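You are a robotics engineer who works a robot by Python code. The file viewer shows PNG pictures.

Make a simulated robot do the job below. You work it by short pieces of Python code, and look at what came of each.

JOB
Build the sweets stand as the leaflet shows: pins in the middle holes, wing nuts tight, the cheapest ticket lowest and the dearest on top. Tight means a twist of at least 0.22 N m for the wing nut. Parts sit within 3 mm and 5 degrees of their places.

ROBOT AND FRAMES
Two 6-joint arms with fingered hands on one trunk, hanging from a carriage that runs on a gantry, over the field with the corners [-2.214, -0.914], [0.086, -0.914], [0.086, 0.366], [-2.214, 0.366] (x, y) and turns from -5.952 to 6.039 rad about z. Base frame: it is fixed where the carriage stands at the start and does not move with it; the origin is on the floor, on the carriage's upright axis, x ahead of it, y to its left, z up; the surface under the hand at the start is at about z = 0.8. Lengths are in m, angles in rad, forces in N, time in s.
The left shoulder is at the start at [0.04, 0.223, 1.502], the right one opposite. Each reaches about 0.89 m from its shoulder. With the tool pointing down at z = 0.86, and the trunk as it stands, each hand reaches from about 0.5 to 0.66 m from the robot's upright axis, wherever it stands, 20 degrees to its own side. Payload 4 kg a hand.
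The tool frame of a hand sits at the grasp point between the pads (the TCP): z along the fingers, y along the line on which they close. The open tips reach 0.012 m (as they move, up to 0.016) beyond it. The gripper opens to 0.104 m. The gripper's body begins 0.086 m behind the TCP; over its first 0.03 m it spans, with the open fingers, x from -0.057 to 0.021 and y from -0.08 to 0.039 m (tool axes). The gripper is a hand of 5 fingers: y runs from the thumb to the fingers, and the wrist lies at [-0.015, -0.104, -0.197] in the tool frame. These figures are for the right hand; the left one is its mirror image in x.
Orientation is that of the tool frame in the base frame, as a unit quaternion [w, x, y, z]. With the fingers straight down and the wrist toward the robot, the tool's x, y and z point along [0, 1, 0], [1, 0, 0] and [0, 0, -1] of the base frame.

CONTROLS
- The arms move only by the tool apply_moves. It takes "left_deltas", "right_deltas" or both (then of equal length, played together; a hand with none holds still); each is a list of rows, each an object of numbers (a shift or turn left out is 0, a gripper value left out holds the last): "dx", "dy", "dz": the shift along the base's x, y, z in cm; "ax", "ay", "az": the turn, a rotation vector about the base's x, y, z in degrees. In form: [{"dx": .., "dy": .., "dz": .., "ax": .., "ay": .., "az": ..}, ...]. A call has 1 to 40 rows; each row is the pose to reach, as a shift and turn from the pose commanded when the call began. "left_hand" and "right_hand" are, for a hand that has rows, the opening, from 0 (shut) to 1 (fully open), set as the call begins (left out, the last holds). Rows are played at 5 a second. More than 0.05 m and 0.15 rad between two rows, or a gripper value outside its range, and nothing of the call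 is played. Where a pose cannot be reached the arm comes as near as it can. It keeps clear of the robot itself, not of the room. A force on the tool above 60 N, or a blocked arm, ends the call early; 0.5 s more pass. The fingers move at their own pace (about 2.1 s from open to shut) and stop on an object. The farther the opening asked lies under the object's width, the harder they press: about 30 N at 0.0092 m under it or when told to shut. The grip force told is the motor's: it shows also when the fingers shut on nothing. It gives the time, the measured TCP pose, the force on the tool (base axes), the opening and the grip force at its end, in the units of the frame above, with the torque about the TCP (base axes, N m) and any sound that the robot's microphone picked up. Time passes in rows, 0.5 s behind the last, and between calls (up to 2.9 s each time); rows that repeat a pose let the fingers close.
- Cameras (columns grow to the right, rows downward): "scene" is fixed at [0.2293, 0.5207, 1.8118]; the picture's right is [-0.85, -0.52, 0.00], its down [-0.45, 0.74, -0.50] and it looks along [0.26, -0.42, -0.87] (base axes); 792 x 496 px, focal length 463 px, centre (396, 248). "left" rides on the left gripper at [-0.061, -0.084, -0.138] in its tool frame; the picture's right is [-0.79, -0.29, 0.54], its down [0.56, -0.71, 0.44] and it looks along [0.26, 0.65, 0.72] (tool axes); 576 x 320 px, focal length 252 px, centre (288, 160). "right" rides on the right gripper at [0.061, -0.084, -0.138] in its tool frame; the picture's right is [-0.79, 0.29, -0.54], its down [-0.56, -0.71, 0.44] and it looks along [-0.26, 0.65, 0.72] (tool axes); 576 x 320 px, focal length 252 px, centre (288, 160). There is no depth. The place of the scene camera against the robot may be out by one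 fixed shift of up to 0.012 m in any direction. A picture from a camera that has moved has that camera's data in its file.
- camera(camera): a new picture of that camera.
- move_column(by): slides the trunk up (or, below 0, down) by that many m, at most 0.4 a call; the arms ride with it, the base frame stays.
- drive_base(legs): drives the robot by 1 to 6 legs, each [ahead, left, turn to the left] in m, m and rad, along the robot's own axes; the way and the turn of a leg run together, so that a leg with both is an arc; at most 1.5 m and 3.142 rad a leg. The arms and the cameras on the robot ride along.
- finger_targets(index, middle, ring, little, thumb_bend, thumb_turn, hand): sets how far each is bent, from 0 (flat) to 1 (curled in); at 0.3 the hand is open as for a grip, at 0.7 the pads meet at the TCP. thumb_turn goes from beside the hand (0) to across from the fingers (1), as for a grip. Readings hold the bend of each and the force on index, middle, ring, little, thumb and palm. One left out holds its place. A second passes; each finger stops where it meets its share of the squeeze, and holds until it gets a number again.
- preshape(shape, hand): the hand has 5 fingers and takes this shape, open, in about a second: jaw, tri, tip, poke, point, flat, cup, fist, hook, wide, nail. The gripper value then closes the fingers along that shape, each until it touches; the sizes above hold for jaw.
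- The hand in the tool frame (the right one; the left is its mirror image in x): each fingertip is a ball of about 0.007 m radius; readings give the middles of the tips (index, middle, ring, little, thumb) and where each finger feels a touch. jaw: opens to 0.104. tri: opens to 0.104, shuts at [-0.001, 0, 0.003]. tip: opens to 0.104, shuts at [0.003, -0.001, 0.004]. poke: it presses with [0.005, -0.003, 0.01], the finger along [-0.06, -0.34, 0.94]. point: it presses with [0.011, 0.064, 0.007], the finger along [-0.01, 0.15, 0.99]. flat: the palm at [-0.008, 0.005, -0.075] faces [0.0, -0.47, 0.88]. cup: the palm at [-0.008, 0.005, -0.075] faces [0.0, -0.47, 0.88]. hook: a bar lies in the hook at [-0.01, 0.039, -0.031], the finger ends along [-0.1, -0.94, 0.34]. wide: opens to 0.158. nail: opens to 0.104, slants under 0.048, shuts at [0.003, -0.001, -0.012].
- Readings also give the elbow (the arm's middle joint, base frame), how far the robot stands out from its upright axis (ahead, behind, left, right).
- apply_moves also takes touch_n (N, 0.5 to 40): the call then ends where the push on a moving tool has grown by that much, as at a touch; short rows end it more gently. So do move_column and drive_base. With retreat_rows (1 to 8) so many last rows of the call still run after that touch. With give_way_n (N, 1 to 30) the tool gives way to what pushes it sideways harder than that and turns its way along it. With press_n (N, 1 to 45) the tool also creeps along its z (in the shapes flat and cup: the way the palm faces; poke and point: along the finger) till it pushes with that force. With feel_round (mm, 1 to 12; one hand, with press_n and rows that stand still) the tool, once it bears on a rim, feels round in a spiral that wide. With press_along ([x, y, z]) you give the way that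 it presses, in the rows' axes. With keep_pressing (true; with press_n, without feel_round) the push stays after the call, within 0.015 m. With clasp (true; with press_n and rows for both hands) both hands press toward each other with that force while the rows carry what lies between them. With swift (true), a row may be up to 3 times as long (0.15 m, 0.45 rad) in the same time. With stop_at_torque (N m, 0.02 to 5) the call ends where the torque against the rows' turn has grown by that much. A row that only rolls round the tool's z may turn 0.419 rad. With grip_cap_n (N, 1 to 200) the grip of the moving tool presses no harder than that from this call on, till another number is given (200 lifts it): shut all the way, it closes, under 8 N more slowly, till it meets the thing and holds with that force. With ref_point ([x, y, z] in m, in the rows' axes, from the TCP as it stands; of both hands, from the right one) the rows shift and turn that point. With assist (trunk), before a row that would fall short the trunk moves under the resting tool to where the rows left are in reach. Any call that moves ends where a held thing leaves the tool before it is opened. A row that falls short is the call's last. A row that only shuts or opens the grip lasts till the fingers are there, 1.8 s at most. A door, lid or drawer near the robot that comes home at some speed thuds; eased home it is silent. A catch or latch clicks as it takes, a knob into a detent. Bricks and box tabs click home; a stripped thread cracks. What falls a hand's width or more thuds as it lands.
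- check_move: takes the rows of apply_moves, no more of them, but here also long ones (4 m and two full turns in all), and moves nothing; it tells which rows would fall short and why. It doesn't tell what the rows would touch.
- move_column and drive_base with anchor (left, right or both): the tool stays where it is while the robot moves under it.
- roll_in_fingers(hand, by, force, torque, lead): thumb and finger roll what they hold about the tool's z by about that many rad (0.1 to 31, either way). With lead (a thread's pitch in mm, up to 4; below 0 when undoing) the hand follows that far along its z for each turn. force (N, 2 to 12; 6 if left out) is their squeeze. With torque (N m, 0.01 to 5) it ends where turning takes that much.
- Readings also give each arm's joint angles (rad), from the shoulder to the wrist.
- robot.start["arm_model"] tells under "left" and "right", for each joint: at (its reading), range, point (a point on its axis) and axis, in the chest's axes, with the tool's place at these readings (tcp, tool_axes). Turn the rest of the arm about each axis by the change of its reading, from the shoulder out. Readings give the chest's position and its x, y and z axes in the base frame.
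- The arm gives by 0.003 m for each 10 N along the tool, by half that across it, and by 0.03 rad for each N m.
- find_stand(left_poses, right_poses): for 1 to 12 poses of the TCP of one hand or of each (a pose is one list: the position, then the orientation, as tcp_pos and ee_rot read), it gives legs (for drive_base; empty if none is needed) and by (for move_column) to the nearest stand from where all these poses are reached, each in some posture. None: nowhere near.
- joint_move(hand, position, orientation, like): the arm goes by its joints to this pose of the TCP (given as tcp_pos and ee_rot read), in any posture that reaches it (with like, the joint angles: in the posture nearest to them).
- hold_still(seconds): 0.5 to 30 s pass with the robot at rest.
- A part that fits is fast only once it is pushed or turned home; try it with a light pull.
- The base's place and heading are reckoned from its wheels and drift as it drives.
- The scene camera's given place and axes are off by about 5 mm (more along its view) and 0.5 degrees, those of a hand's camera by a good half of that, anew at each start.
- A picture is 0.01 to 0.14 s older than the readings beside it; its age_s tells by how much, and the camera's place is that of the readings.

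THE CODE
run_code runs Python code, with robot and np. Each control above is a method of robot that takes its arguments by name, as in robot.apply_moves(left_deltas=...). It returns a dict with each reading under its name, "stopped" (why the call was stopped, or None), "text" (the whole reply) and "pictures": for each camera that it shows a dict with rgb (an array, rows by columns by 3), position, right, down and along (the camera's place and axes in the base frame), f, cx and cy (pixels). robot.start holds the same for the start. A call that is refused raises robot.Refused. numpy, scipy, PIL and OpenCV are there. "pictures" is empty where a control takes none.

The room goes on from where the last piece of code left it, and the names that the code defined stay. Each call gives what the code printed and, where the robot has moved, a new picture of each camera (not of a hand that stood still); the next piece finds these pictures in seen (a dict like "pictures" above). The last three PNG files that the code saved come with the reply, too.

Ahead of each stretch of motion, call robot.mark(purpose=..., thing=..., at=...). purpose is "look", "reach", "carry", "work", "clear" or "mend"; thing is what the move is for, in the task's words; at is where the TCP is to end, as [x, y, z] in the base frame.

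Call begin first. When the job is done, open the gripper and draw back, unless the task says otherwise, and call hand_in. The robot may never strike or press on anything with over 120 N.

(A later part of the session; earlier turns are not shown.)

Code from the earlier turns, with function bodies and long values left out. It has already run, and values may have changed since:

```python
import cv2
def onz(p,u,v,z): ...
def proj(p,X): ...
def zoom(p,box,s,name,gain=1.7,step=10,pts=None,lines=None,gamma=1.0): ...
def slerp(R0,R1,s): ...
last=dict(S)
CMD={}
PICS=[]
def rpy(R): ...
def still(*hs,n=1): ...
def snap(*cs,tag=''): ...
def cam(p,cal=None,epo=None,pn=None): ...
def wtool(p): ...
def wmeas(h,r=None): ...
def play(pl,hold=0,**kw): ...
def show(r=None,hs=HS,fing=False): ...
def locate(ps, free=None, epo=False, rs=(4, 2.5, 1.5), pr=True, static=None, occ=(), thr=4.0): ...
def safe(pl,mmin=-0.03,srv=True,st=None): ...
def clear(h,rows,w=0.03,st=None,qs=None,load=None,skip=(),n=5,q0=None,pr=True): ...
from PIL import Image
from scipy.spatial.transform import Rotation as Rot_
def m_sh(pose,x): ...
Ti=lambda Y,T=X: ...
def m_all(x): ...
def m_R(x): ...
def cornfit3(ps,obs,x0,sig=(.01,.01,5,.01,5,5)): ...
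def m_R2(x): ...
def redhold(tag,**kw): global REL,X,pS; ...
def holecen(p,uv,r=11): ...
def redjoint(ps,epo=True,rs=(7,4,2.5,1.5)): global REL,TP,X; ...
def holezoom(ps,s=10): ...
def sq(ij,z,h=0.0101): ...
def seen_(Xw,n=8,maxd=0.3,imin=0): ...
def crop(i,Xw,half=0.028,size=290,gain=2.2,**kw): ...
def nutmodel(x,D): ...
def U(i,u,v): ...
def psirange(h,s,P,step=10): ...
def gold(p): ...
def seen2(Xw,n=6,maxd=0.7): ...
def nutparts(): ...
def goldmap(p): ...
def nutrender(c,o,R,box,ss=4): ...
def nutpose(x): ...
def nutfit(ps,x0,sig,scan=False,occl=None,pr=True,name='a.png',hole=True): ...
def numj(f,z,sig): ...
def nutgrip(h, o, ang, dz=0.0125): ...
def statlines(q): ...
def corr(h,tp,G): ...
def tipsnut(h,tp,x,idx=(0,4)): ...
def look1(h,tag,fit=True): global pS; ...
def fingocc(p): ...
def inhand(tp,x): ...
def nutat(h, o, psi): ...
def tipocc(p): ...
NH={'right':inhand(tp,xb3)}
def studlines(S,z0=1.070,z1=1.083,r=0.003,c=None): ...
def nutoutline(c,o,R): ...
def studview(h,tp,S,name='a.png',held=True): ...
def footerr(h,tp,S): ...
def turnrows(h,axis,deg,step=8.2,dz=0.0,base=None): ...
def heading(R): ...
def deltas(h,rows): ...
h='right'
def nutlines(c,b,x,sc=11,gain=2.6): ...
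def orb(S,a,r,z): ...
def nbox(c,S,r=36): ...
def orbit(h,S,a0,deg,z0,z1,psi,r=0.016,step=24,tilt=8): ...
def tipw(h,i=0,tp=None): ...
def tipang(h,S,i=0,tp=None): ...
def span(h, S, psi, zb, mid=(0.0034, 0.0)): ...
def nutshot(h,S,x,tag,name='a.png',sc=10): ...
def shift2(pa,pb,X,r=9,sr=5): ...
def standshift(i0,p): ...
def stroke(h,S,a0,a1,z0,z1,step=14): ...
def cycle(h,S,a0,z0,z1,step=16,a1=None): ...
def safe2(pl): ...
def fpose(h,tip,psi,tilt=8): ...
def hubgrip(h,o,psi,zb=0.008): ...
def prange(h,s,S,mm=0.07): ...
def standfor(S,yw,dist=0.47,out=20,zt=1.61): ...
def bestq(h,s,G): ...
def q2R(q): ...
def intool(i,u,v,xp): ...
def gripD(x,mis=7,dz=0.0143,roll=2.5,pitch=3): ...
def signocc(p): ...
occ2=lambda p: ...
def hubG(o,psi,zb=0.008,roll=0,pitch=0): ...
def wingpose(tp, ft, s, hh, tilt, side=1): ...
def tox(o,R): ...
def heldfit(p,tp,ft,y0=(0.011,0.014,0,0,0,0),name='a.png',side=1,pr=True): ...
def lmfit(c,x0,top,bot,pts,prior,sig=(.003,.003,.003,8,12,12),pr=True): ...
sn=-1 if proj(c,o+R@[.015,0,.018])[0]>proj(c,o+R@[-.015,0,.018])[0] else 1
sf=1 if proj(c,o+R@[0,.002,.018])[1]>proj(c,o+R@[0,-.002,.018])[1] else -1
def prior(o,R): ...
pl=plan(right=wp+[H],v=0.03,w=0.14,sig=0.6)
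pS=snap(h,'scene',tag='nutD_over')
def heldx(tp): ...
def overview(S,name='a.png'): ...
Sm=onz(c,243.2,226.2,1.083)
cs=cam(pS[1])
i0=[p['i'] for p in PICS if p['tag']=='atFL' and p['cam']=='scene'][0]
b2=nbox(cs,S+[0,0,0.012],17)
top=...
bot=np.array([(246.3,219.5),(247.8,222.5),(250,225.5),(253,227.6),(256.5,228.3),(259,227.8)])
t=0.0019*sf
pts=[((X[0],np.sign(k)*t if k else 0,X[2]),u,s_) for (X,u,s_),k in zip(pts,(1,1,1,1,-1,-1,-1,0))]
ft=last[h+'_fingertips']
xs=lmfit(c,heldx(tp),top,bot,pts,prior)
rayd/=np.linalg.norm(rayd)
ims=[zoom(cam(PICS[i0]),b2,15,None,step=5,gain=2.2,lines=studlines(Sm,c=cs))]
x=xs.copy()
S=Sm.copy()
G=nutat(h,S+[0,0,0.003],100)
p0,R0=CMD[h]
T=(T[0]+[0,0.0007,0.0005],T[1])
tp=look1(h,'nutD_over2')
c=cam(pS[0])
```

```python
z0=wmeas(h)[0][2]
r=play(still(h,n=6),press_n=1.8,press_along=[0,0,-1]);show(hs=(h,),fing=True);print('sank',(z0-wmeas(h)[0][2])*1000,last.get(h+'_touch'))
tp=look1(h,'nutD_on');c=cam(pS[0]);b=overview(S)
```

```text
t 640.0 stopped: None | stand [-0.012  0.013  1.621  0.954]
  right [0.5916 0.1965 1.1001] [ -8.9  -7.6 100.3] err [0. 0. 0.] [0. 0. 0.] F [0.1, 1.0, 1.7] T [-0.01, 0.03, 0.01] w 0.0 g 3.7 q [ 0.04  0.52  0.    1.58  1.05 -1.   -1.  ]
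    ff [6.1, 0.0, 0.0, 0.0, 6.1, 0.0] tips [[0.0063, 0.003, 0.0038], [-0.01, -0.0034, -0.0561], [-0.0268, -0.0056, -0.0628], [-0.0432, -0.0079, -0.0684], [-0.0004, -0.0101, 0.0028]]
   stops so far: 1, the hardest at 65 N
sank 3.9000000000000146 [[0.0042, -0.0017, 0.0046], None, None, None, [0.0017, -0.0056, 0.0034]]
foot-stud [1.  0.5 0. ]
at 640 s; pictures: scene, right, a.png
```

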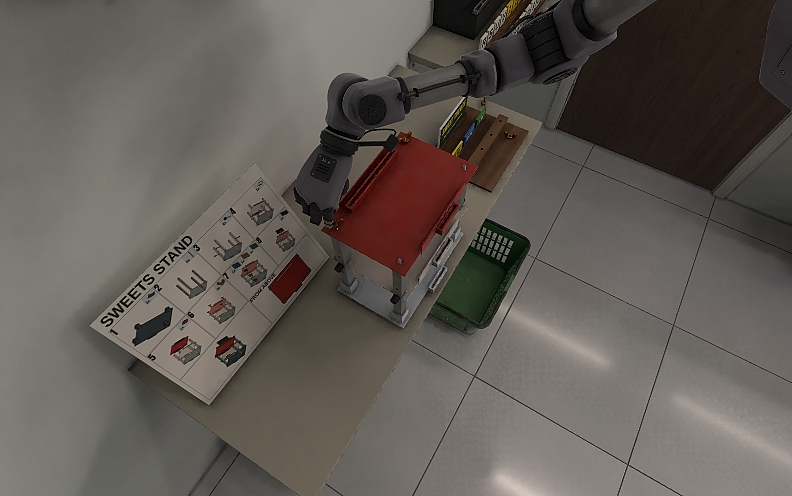

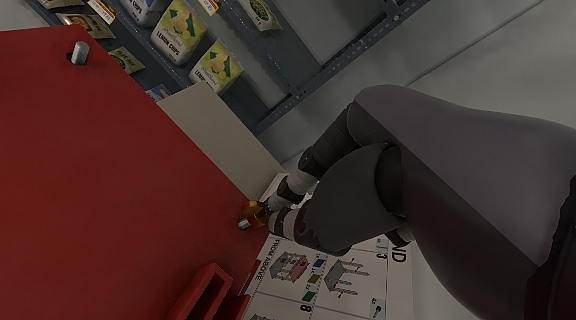

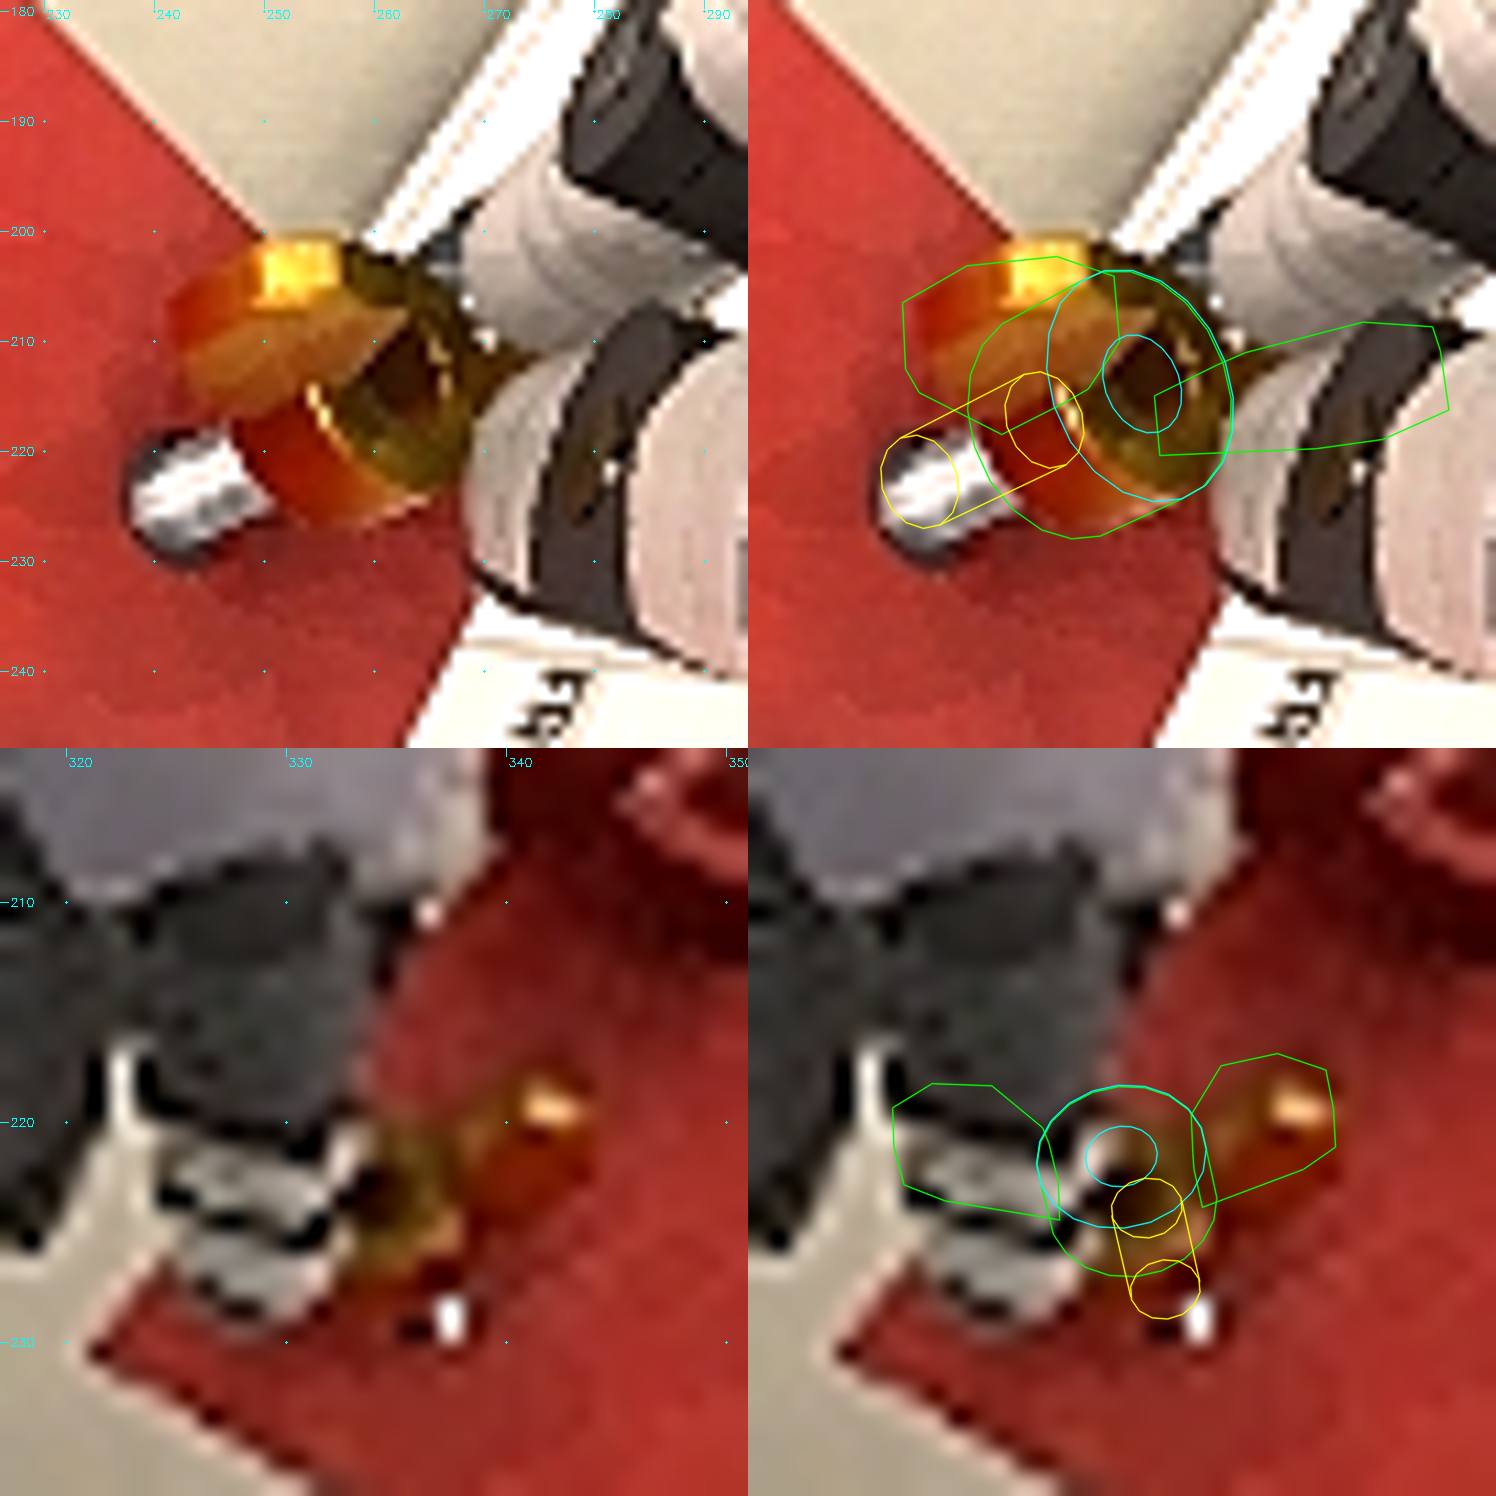

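```python
bb=(232,194,280,234)
Image.fromarray(np.hstack([zoom(cam(PICS[-4]),bb,15,None,step=5,gain=3.2,gamma=0.8),zoom(c,bb,15,None,step=5,gain=3.2,gamma=0.8)])).save('b.png')
zoom(c,bb,28,'a.png',step=5,gain=3.2,gamma=0.8);print(PICS[-4]['tag'])
```

```text
nutD_over2
at 640 s; pictures: b.png, a.png
```

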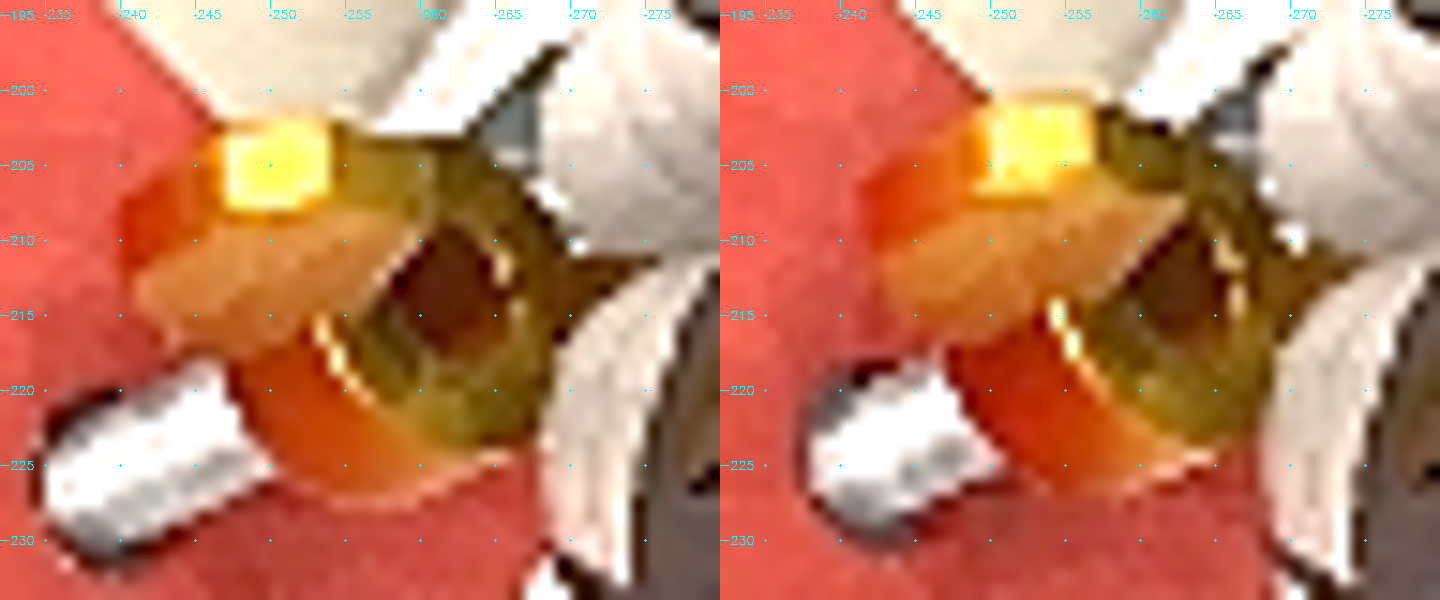

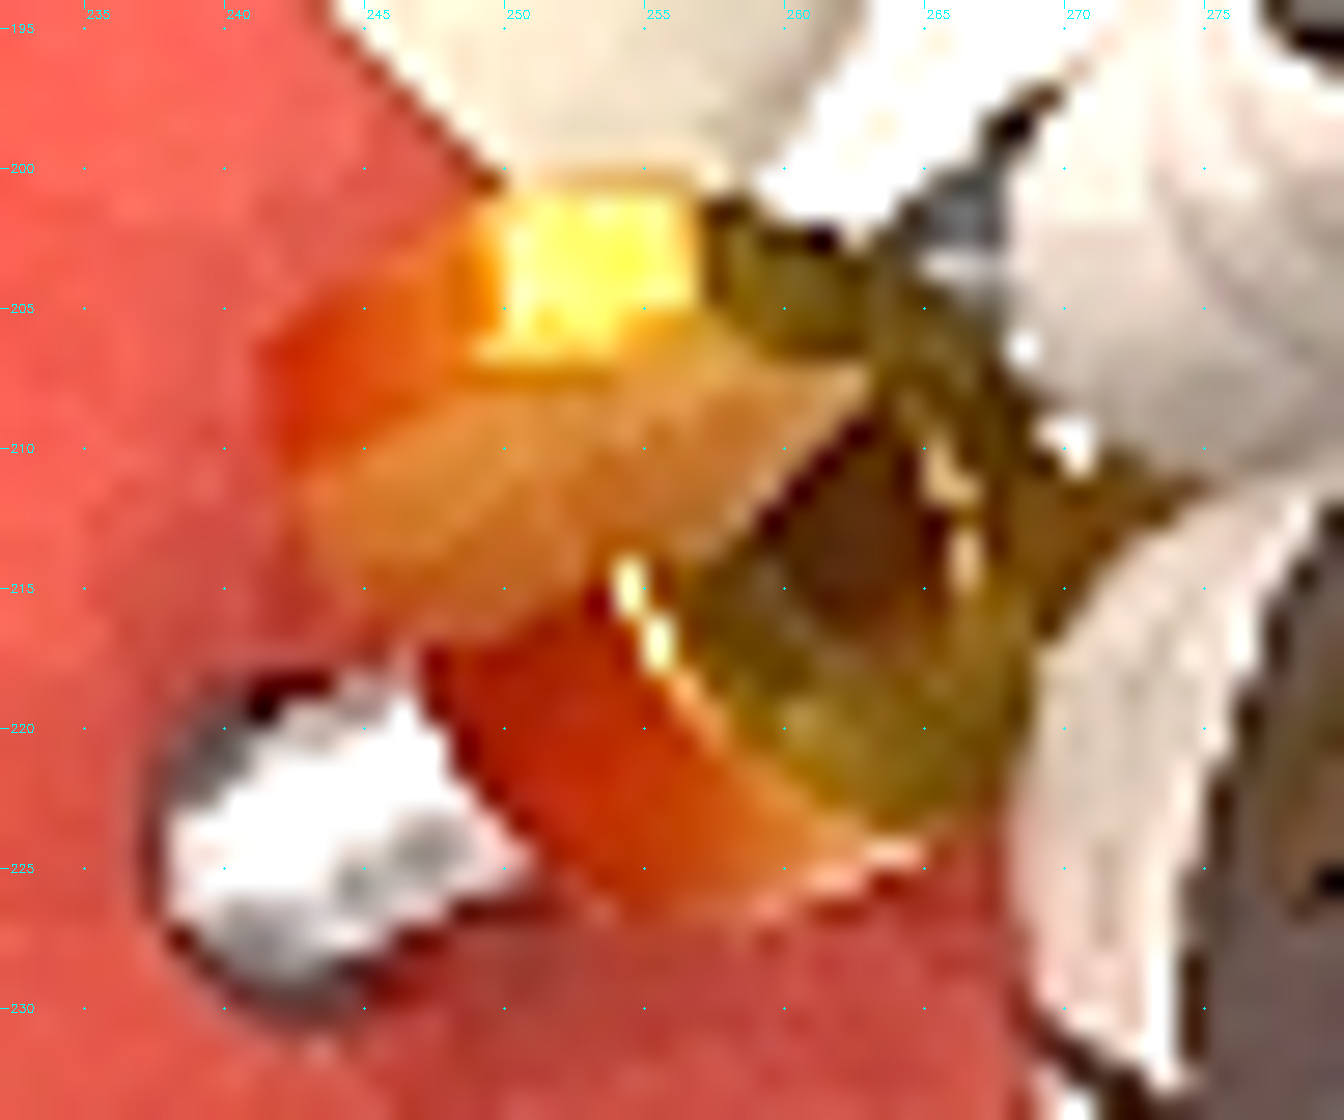

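```python
top=np.array([(254.5,214.8),(255.6,217.2),(257.6,220.3),(260.3,222.8),(263,223.8),(265.5,223.7),(263.5,203.3),(266.5,205.8),(268.6,209)])
bot=np.array([(247,217.6),(248.3,221),(250.5,224.2),(253.3,226.2),(256,227),(258.5,226.6)])
pts=[((sn*.0095,t,.0175),(263.2,207.3),.9),((sn*.0143,t,.0186),(257,206.3),.7),((sn*.018,t,.0155),(249.7,207.4),.7),((sn*.018,t,.0095),(242.5,211.3),.9),
     ((sn*.0143,-t,.0186),(257,200.5),.7),((sn*.018,-t,.0155),(249.3,201),.7),((sn*.018,-t,.0095),(241.3,206),1.1),((0,0,.0078),(262.8,212.7),.7)]
ft=last[h+'_fingertips'];Tw=[tp[0]+tp[1]@np.array(ft[i]) for i in(0,4)]
xs=lmfit(c,heldx(tp),top,bot,pts,prior);rayd=(xs[:3]-c['position']);rayd/=np.linalg.norm(rayd)
Sn=onz(c,255.3,218.0,1.083);print('stud',(Sn-S)*1000,(onz(c,242.6,224.2,1.070)-S)*1000)
for d in(2,3,4,5):
    x=xs.copy();x[:3]+=rayd*d/1000;print(d,np.round((x[:3]-Sn)*1000,1),tipsnut(h,tp,x).tolist())
```

```text
[ 0.5806  0.186   1.0844 36.5216 -0.4418  4.197 ] +- [0.0005 0.0009 0.0011 1.1074 1.061  0.703 ] cost 6.2 axis [0.054 0.05  0.997]
[-0.8 -0.5 -0.5 -0.7 -0.4 -0.1 -0.3 -0.3 -0.2  0.3  0.3  0.1  0.2  0.1  0.1 -1.1  1.5  0.7  0.6 -0.8 -0.   0.  -0.8  0.   0.2 -0.7  0.3  0.8 -1.3 -0.5  0.4
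 -0.1 -0.5 -0.9  0.  -0.  -0.1 -0.   0.1 -0.  -0.   0.1]
stud [1.7536 0.8478 0.    ] [  1.1672  -0.3095 -13.    ]
2 [-1.   0.4 -0.1] [[8.3, 6.7, 13.5], [8.2, -8.0, 13.6]]
3 [-0.7  1.  -0.9] [[7.6, 6.4, 14.1], [7.6, -8.3, 14.3]]
4 [-0.5  1.6 -1.6] [[7.0, 6.1, 14.8], [6.9, -8.7, 15.0]]
5 [-0.2  2.2 -2.4] [[6.3, 5.8, 15.5], [6.3, -9.0, 15.7]]
at 640 s; pictures: none, as the robot has not moved
```

```python
x=xs.copy();x[:3]+=rayd*0.003;NH[h]=inhand(tp,x)
S=np.array([*((Sn+onz(c,242.6,224.2,1.070))/2+[0.0002,0.0003,0])[:2],1.083])
G=nutat(h,S+[0,0,0.0012],100);T=corr(h,tp,G);p0,R0=CMD[h];print((T[0]-p0)*1000,rpy(T[1]))
r=play({h:[(p0+(T[0]-p0)*[.4,.4,.8],slerp(R0,T[1],.5)),T]});show(hs=(h,),fing=True)
tp=look1(h,'nutD_over3');c=cam(pS[0]);b=overview(S)
```

```text
[-0.3189 -2.1165  2.8754] [-12.4  -9.7 101. ]
t 640.8 stopped: None | stand [-0.012  0.013  1.621  0.954]
  right [0.5902 0.1933 1.1028] [-12.1  -9.5 100.9] err [-1.1 -1.1 -0.2] [-0.3  0.3 -0.1] F [-0.3, -0.5, -0.5] T [-0.02, 0.02, -0.01] w 0.0 g 3.4 q [-0.    0.54  0.    1.61  1.07 -0.92 -1.02]
    ff [5.8, 0.0, 0.1, 0.0, 5.9, 0.0] tips [[0.0063, 0.003, 0.0038], [-0.01, -0.0034, -0.0561], [-0.0268, -0.0056, -0.0628], [-0.0432, -0.0079, -0.0684], [-0.0004, -0.0101, 0.0028]]
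   stops so far: 1, the hardest at 65 N
foot-stud [-1.1 -0.8  1.4]
at 641 s; pictures: scene, right, a.png
```

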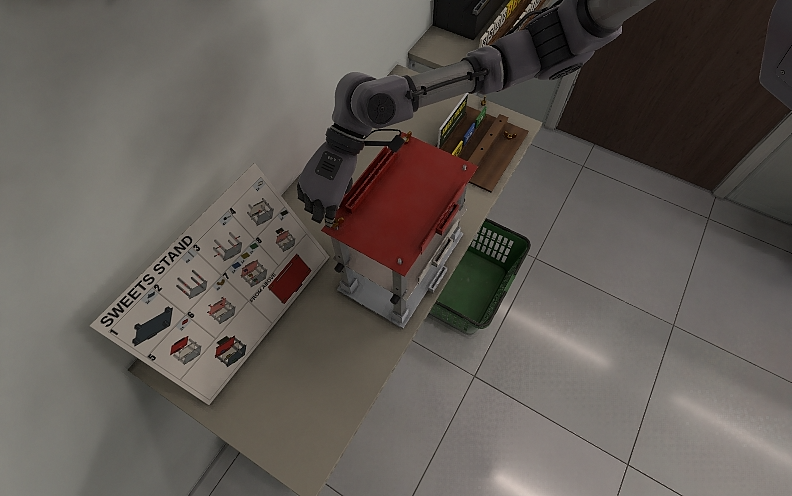

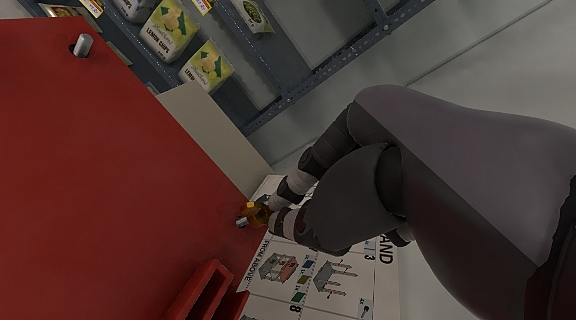

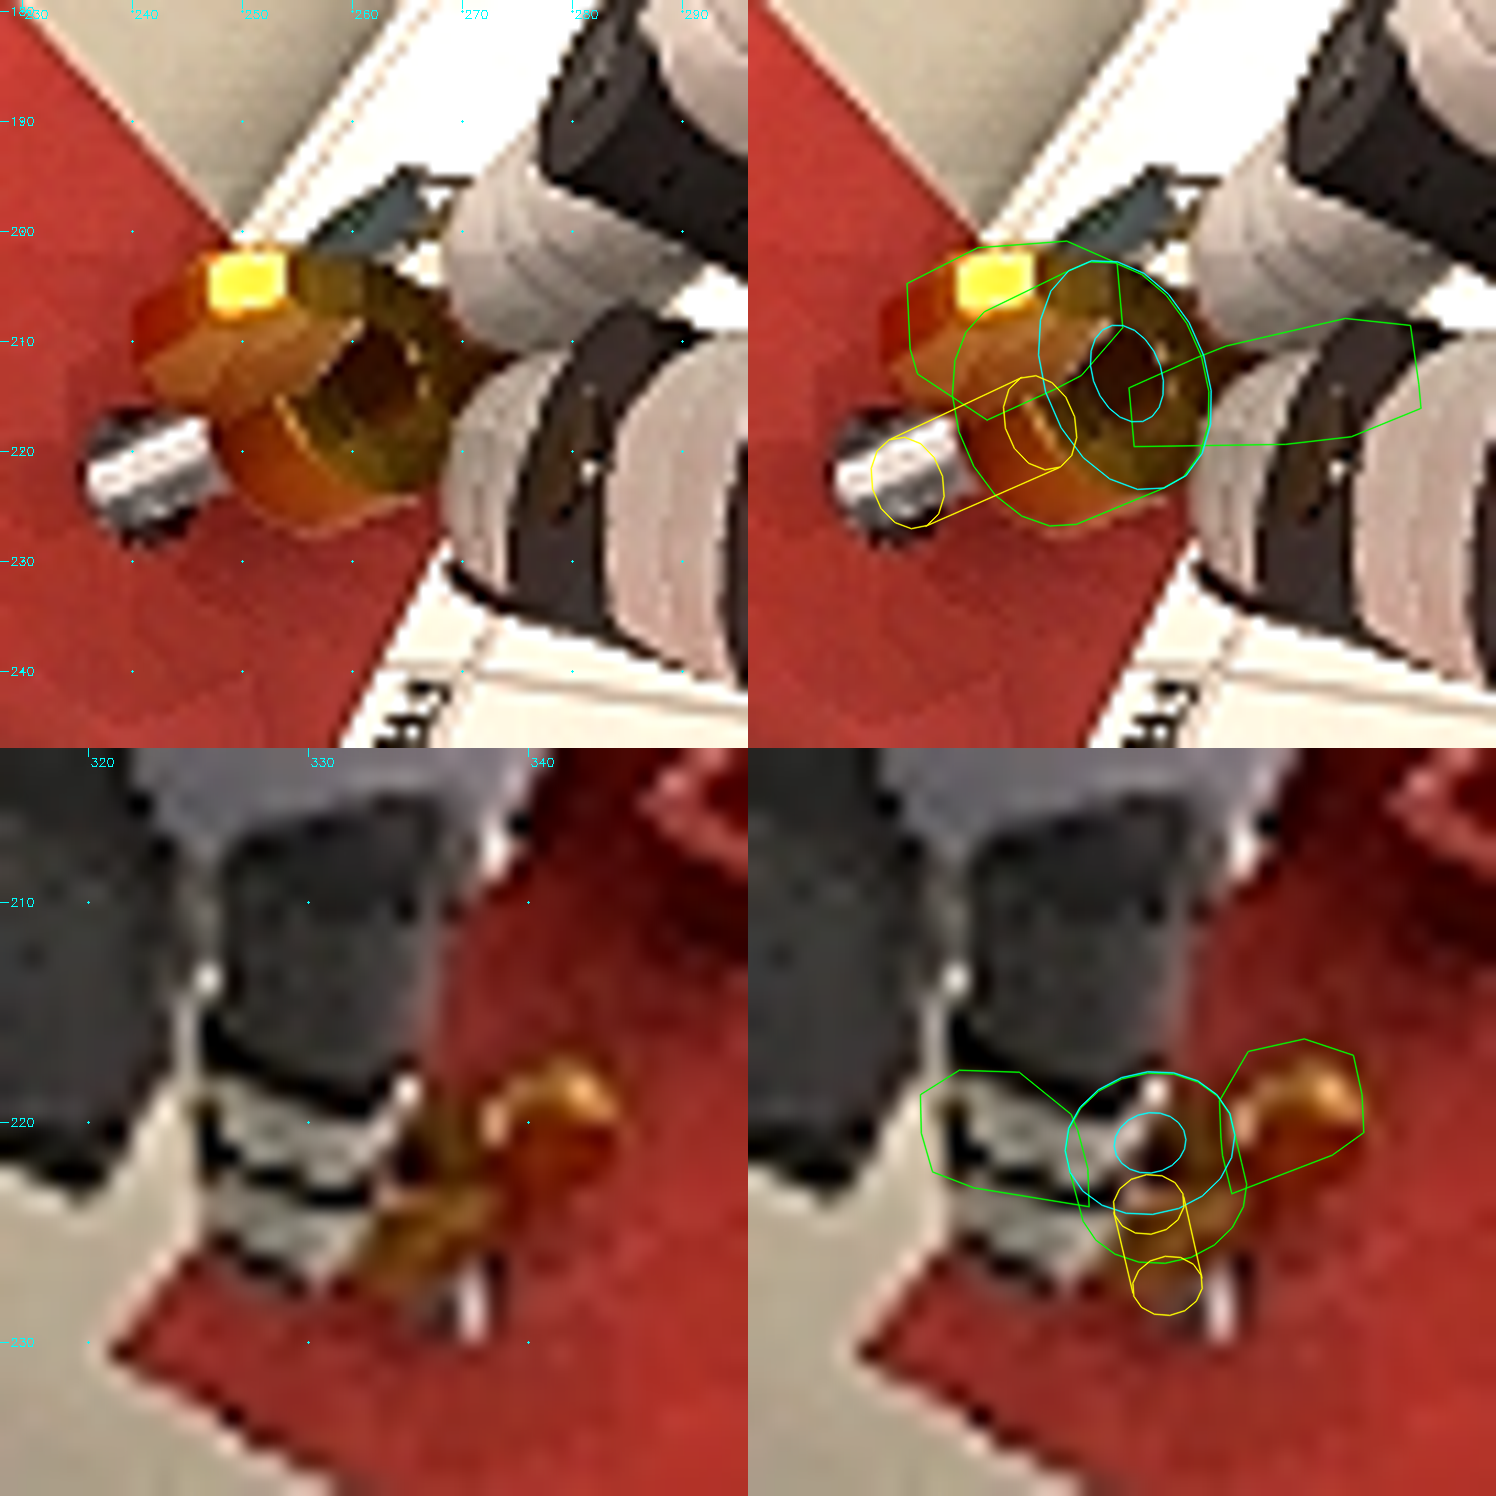

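```python
NH[h]=inhand(wtool(PICS[[p['i'] for p in PICS if p['tag']=='nutD_over' and p['cam']=='right'][0]]),NHx) if 'NHx' in dir() else (np.array([0.0128,-0.0093,0.0141]),nutat(h,S,100)[1].T@nutpose([0,0,0,36.8,1.0,-3.5])[1])
z0=wmeas(h)[0][2];p0,R0=CMD[h]
rows=[(p0+np.array([dx,dy,0])/1000,R0) for dx,dy in((-.3,0),(-.5,0),(-.6,-.3),(-.9,-.6),(-.5,-1.0),(0,-.6),(-.3,-.2),(-.4,-.2))]
r=play({h:rows},press_n=2.2,press_along=[0,0,-1]);show(hs=(h,),fing=True);print('sank',(z0-wmeas(h)[0][2])*1000,last.get(h+'_touch'))
tp=look1(h,'nutD_on2');c=cam(pS[0]);b=overview(S)
```

```text
t 642.7 stopped: None | stand [-0.012  0.013  1.621  0.954]
  right [0.5905 0.1934 1.0954] [-12.   -9.6 100.9] err [0. 0. 0.] [0. 0. 0.] F [0.3, 0.4, 0.1] T [0.02, 0.05, 0.01] w 0.0 g 3.4 q [ 0.    0.53  0.    1.59  1.07 -0.92 -1.04]
    ff [5.7, 0.0, 0.0, 0.1, 5.7, 0.0] tips [[0.0063, 0.003, 0.0038], [-0.01, -0.0034, -0.0561], [-0.0268, -0.0056, -0.0628], [-0.0432, -0.0079, -0.0684], [-0.0001, -0.0098, 0.0025]]
   stops so far: 1, the hardest at 65 N
sank 7.400000000000073 [[0.005, -0.0008, 0.0036], None, None, None, [0.0014, -0.0053, 0.0043]]
foot-stud [-0.8 -1.  -5.9]
at 643 s; pictures: scene, right, a.png
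```

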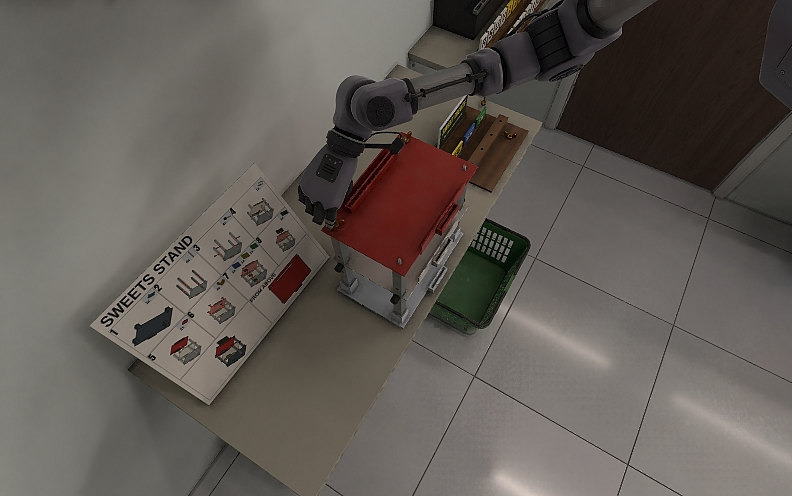

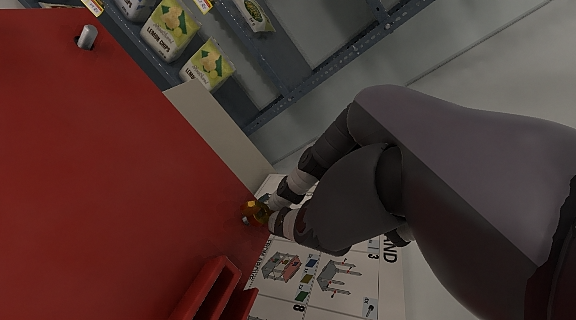

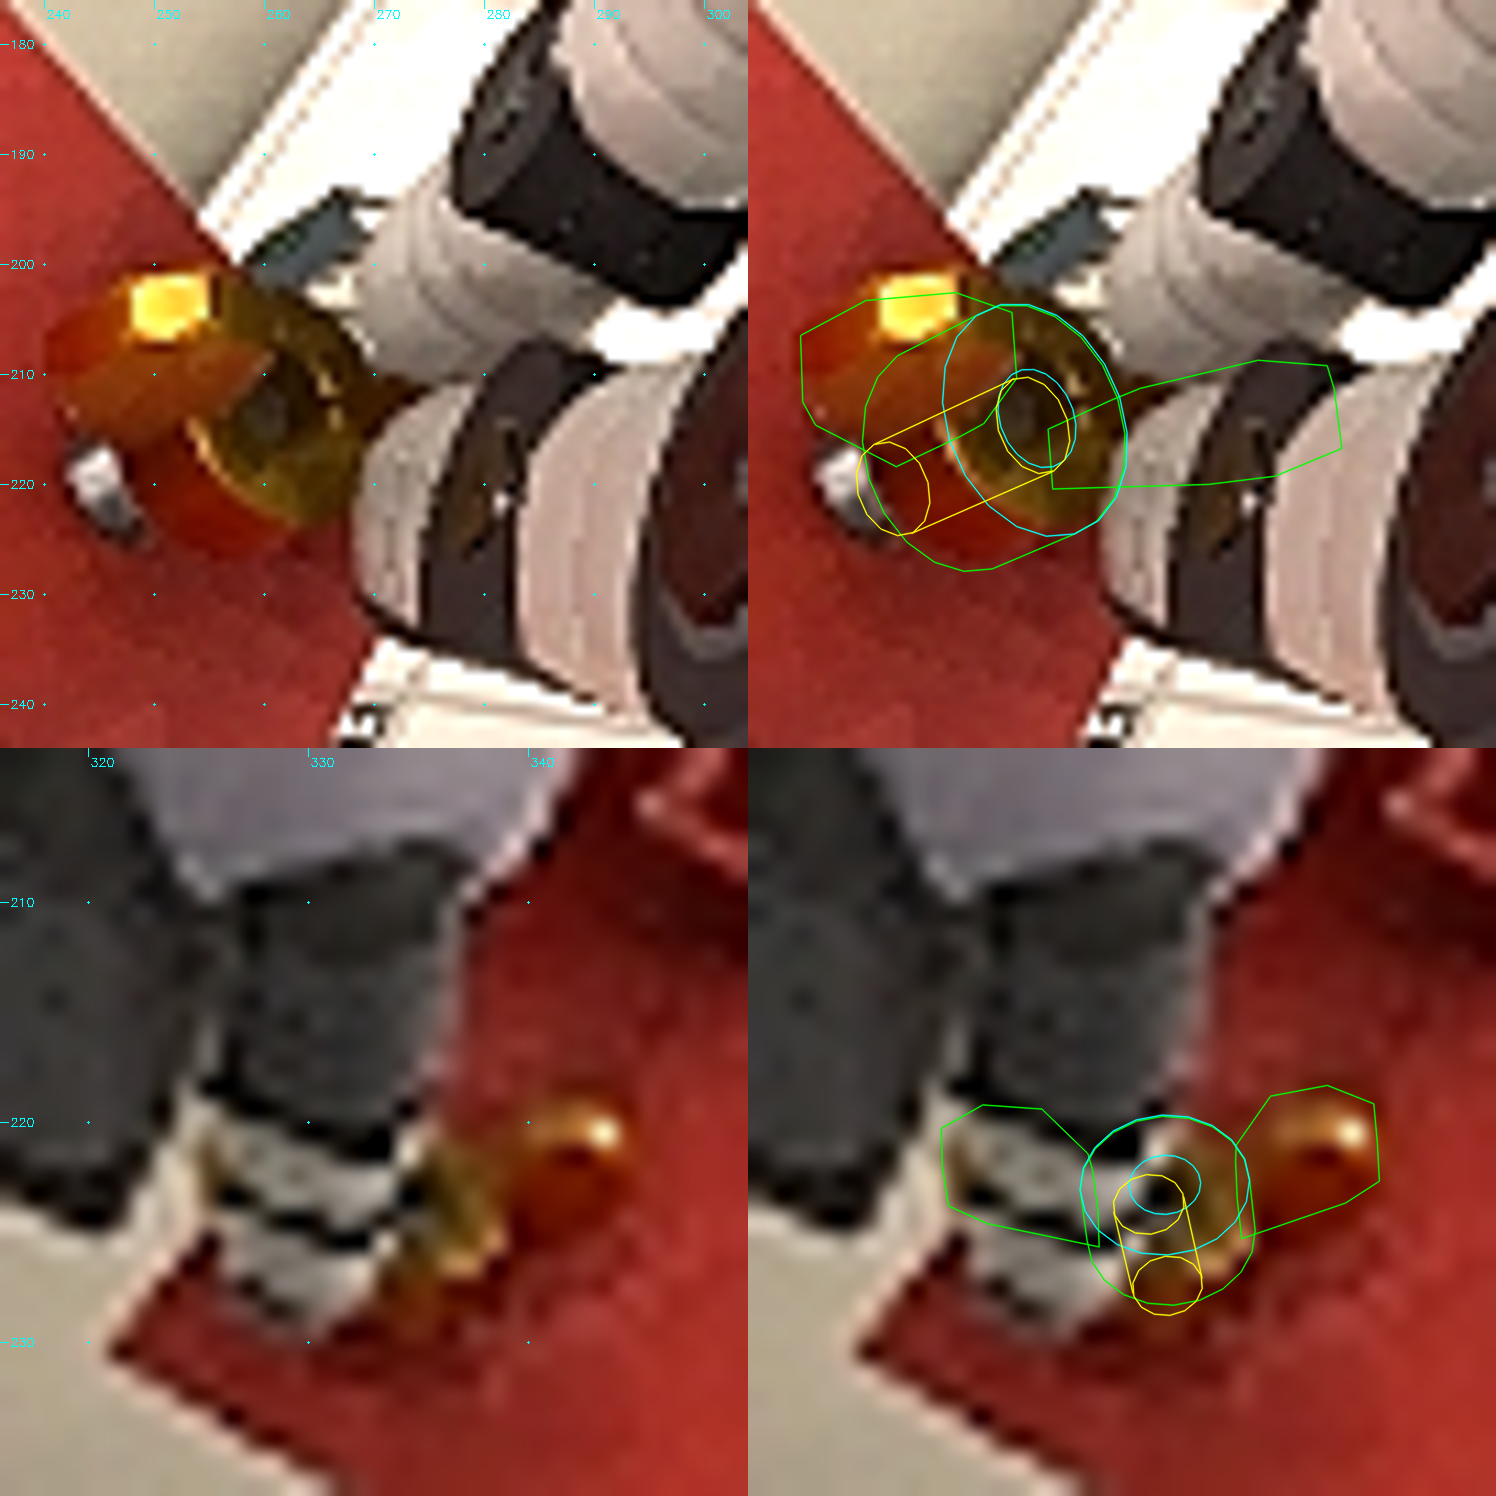

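```python
S=Sm.copy();ax=S+(wmeas(h)[0]-tp[0])*[0.5,0.5,0]
rows=turnrows(h,ax,-140,8.3);safe({h:rows});clear(h,[(p-[0,0,0.003],R) for p,R in rows],w=0.002,skip=('post11',))
z0=wmeas(h)[0][2]
robot.mark(purpose='work',thing='wing nut',at=list(rows[-1][0]))
r=play({h:rows},press_n=2.0,press_along=[0,0,-1],stop_at_torque=0.15);show(hs=(h,),fing=True);print('sank',(z0-wmeas(h)[0][2])*1000,last.get(h+'_touch'))
tp=look1(h,'nutD_t1');c=cam(pS[0]);b=overview(S)
```

```text
right 17 rows m 0.18 |q6| 0.74 dq 0.21 end [ 0.4  -0.02  0.    0.98 -0.81 -1.66  1.64]
  clear right redT-hand24 10mm@0; redTb-hand1 21mm@16; redTs-hand0 21mm@16; post-11-hand27 87mm@10; post-11-arm21 95mm@11
t 646.6 stopped: None | stand [-0.012  0.013  1.621  0.954]
  right [0.5789 0.1738 1.0918] [-12.2 -10.  -38.7] err [0. 0. 0.] [0. 0. 0.] F [0.3, -0.5, 2.6] T [-0.01, -0.01, -0.01] w 0.0 g 6.2 q [ 0.39 -0.03  0.    0.99 -0.83 -1.65  1.63]
    ff [11.2, 0.0, 0.0, 0.0, 10.8, 0.0] tips [[0.0064, 0.0025, 0.0037], [-0.0105, -0.0016, -0.0593], [-0.0272, -0.0038, -0.0657], [-0.0435, -0.0067, -0.0711], [-0.0023, -0.0089, 0.0028]]
   stops so far: 1, the hardest at 65 N
sank 3.5999999999998256 [[0.003, -0.001, 0.0027], None, None, None, [0.0024, -0.0051, 0.0033]]
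foot-stud [-0.2  0.2 -9.1]
at 647 s; pictures: scene, right, a.png
```

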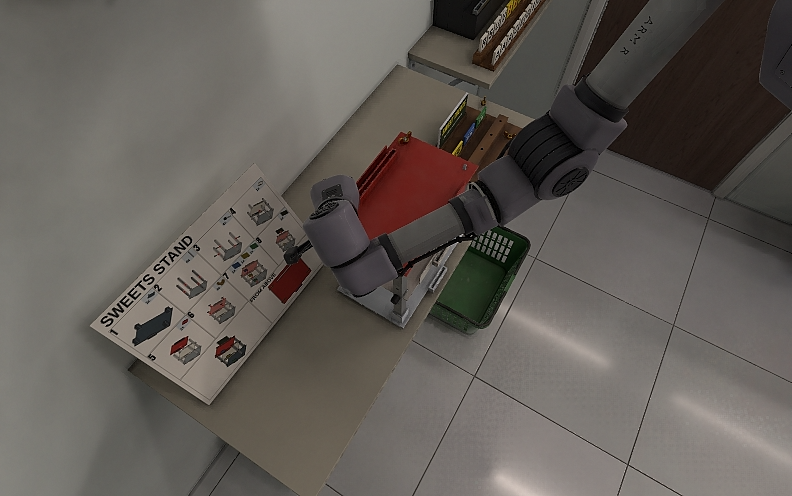

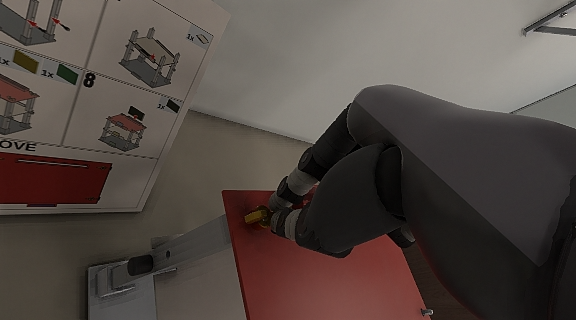

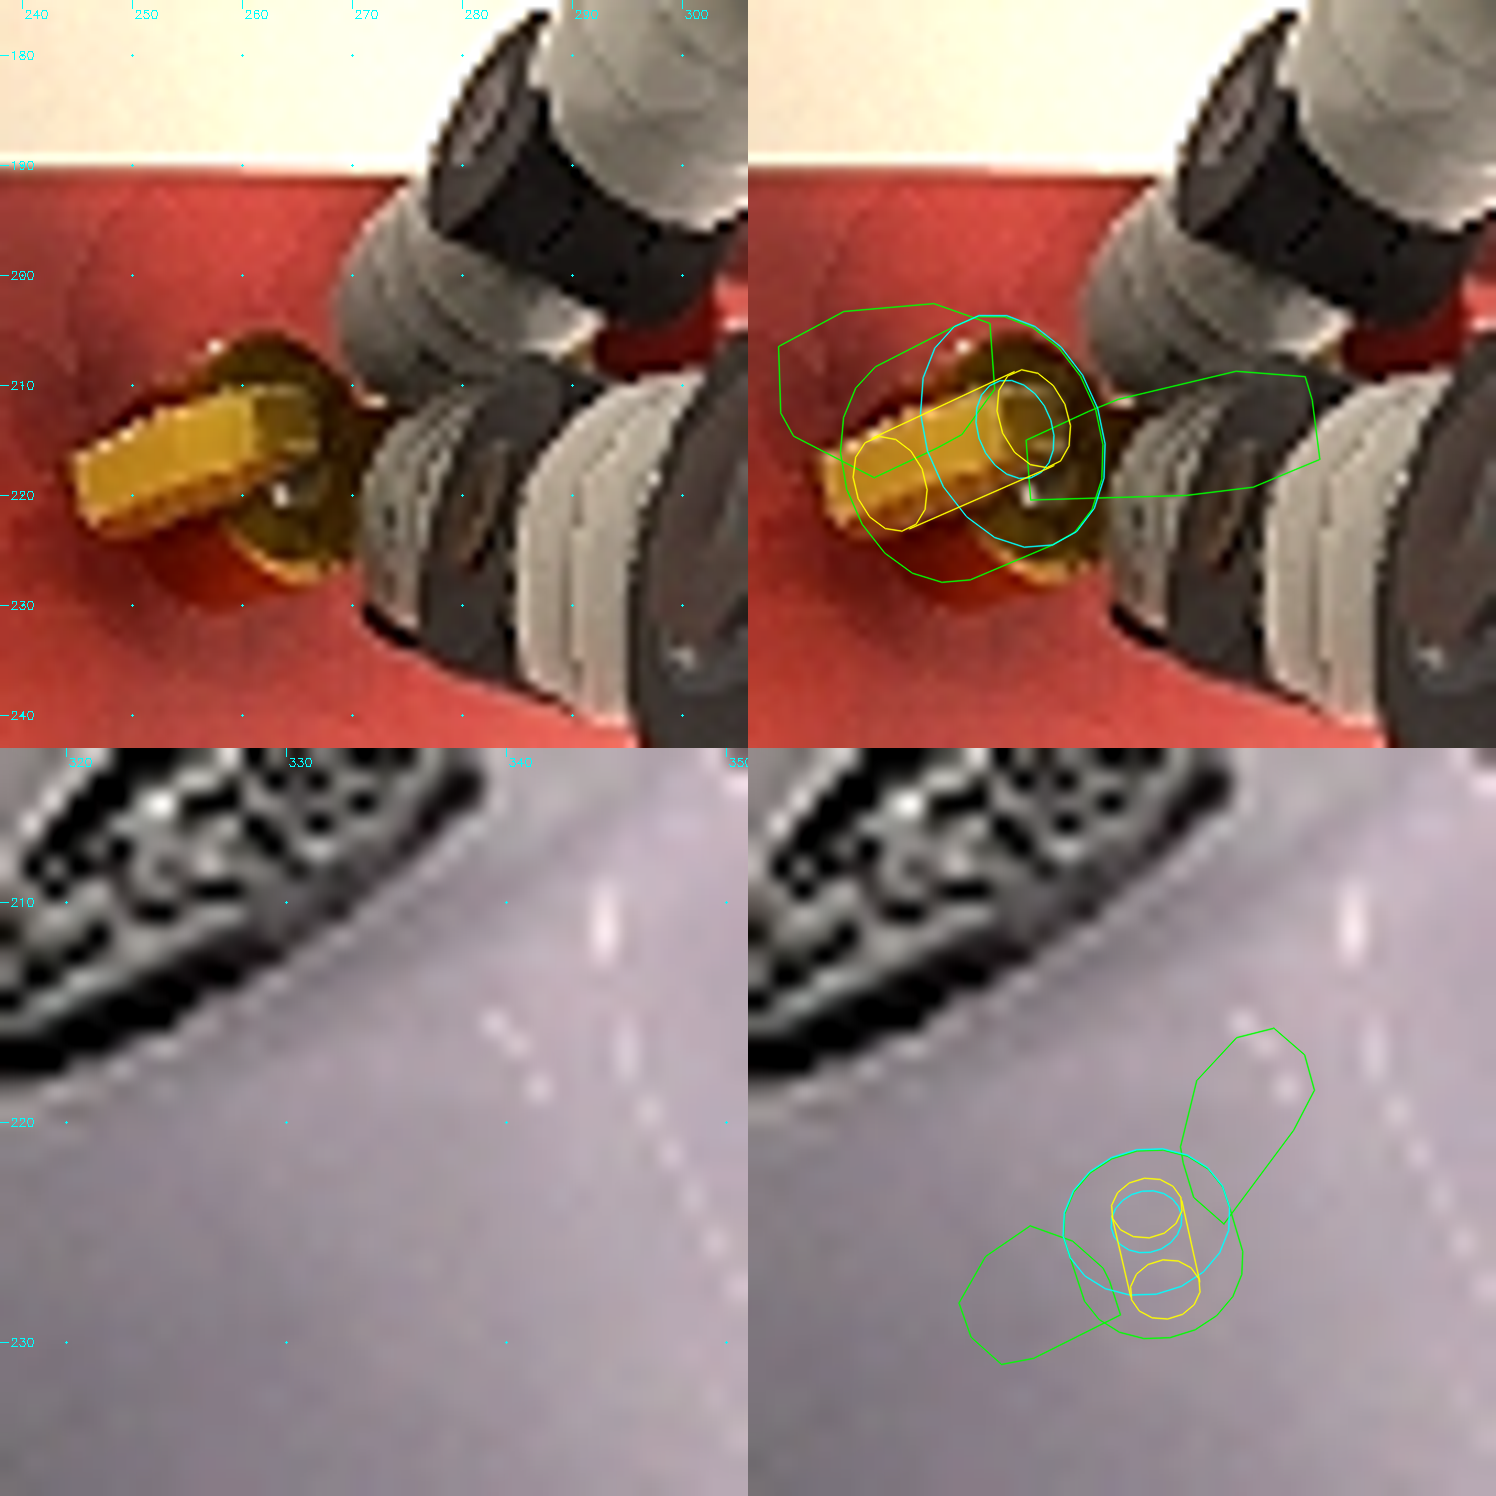

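```python
Image.fromarray(np.hstack([nutlines(c,b,[*S[:2],1.0745,a,0,0],sc=11) for a in(90,98)])).save('b.png')
def enter(h,S,a1,zb,lift=0.016):
    # from a grip on the nut to the spanner entry at heading a1
    p0,R0=CMD[h];a0=heading(R0);up=span(h,S,a0,zb+lift);rows=[(p0+[0,0,0.001],R0),(p0+[0,0,0.009],R0)];p1=p0+[0,0,0.009]
    n=max(1,int(np.ceil(np.degrees(np.linalg.norm(Rot_.from_matrix(up[1]@R0.T).as_rotvec()))/8)))
    for k in range(1,n+1):
        t=k/n;p=p1+(up[0]-p1)*t*t;p[2]=up[0][2]+0.003*(1-t);rows.append((p,slerp(R0,up[1],t)))
    rows+=stroke(h,S,a0,a1-18,zb+lift,zb+lift-0.001,21)
    return rows+[span(h,S,a1-10,zb+0.013),span(h,S,a1-2,zb+0.0075),span(h,S,a1,zb+0.0015),span(h,S,a1-7,zb)]
CMD[h]=(CMD[h][0]+[0,0,0.0005],CMD[h][1]);z=1.0868
rows=enter(h,S,137,z);safe2({h:rows});clear(h,rows,w=0.019,skip=('post11',));print(len(rows))
```

```text
clear right redT-hand0 10mm@15; redTb-hand0 16mm@0; redTs-hand0 18mm@0; upbr1-arm21 63mm@13; upbr1-hand39 93mm@13
16
at 647 s; pictures: scene, b.png
```

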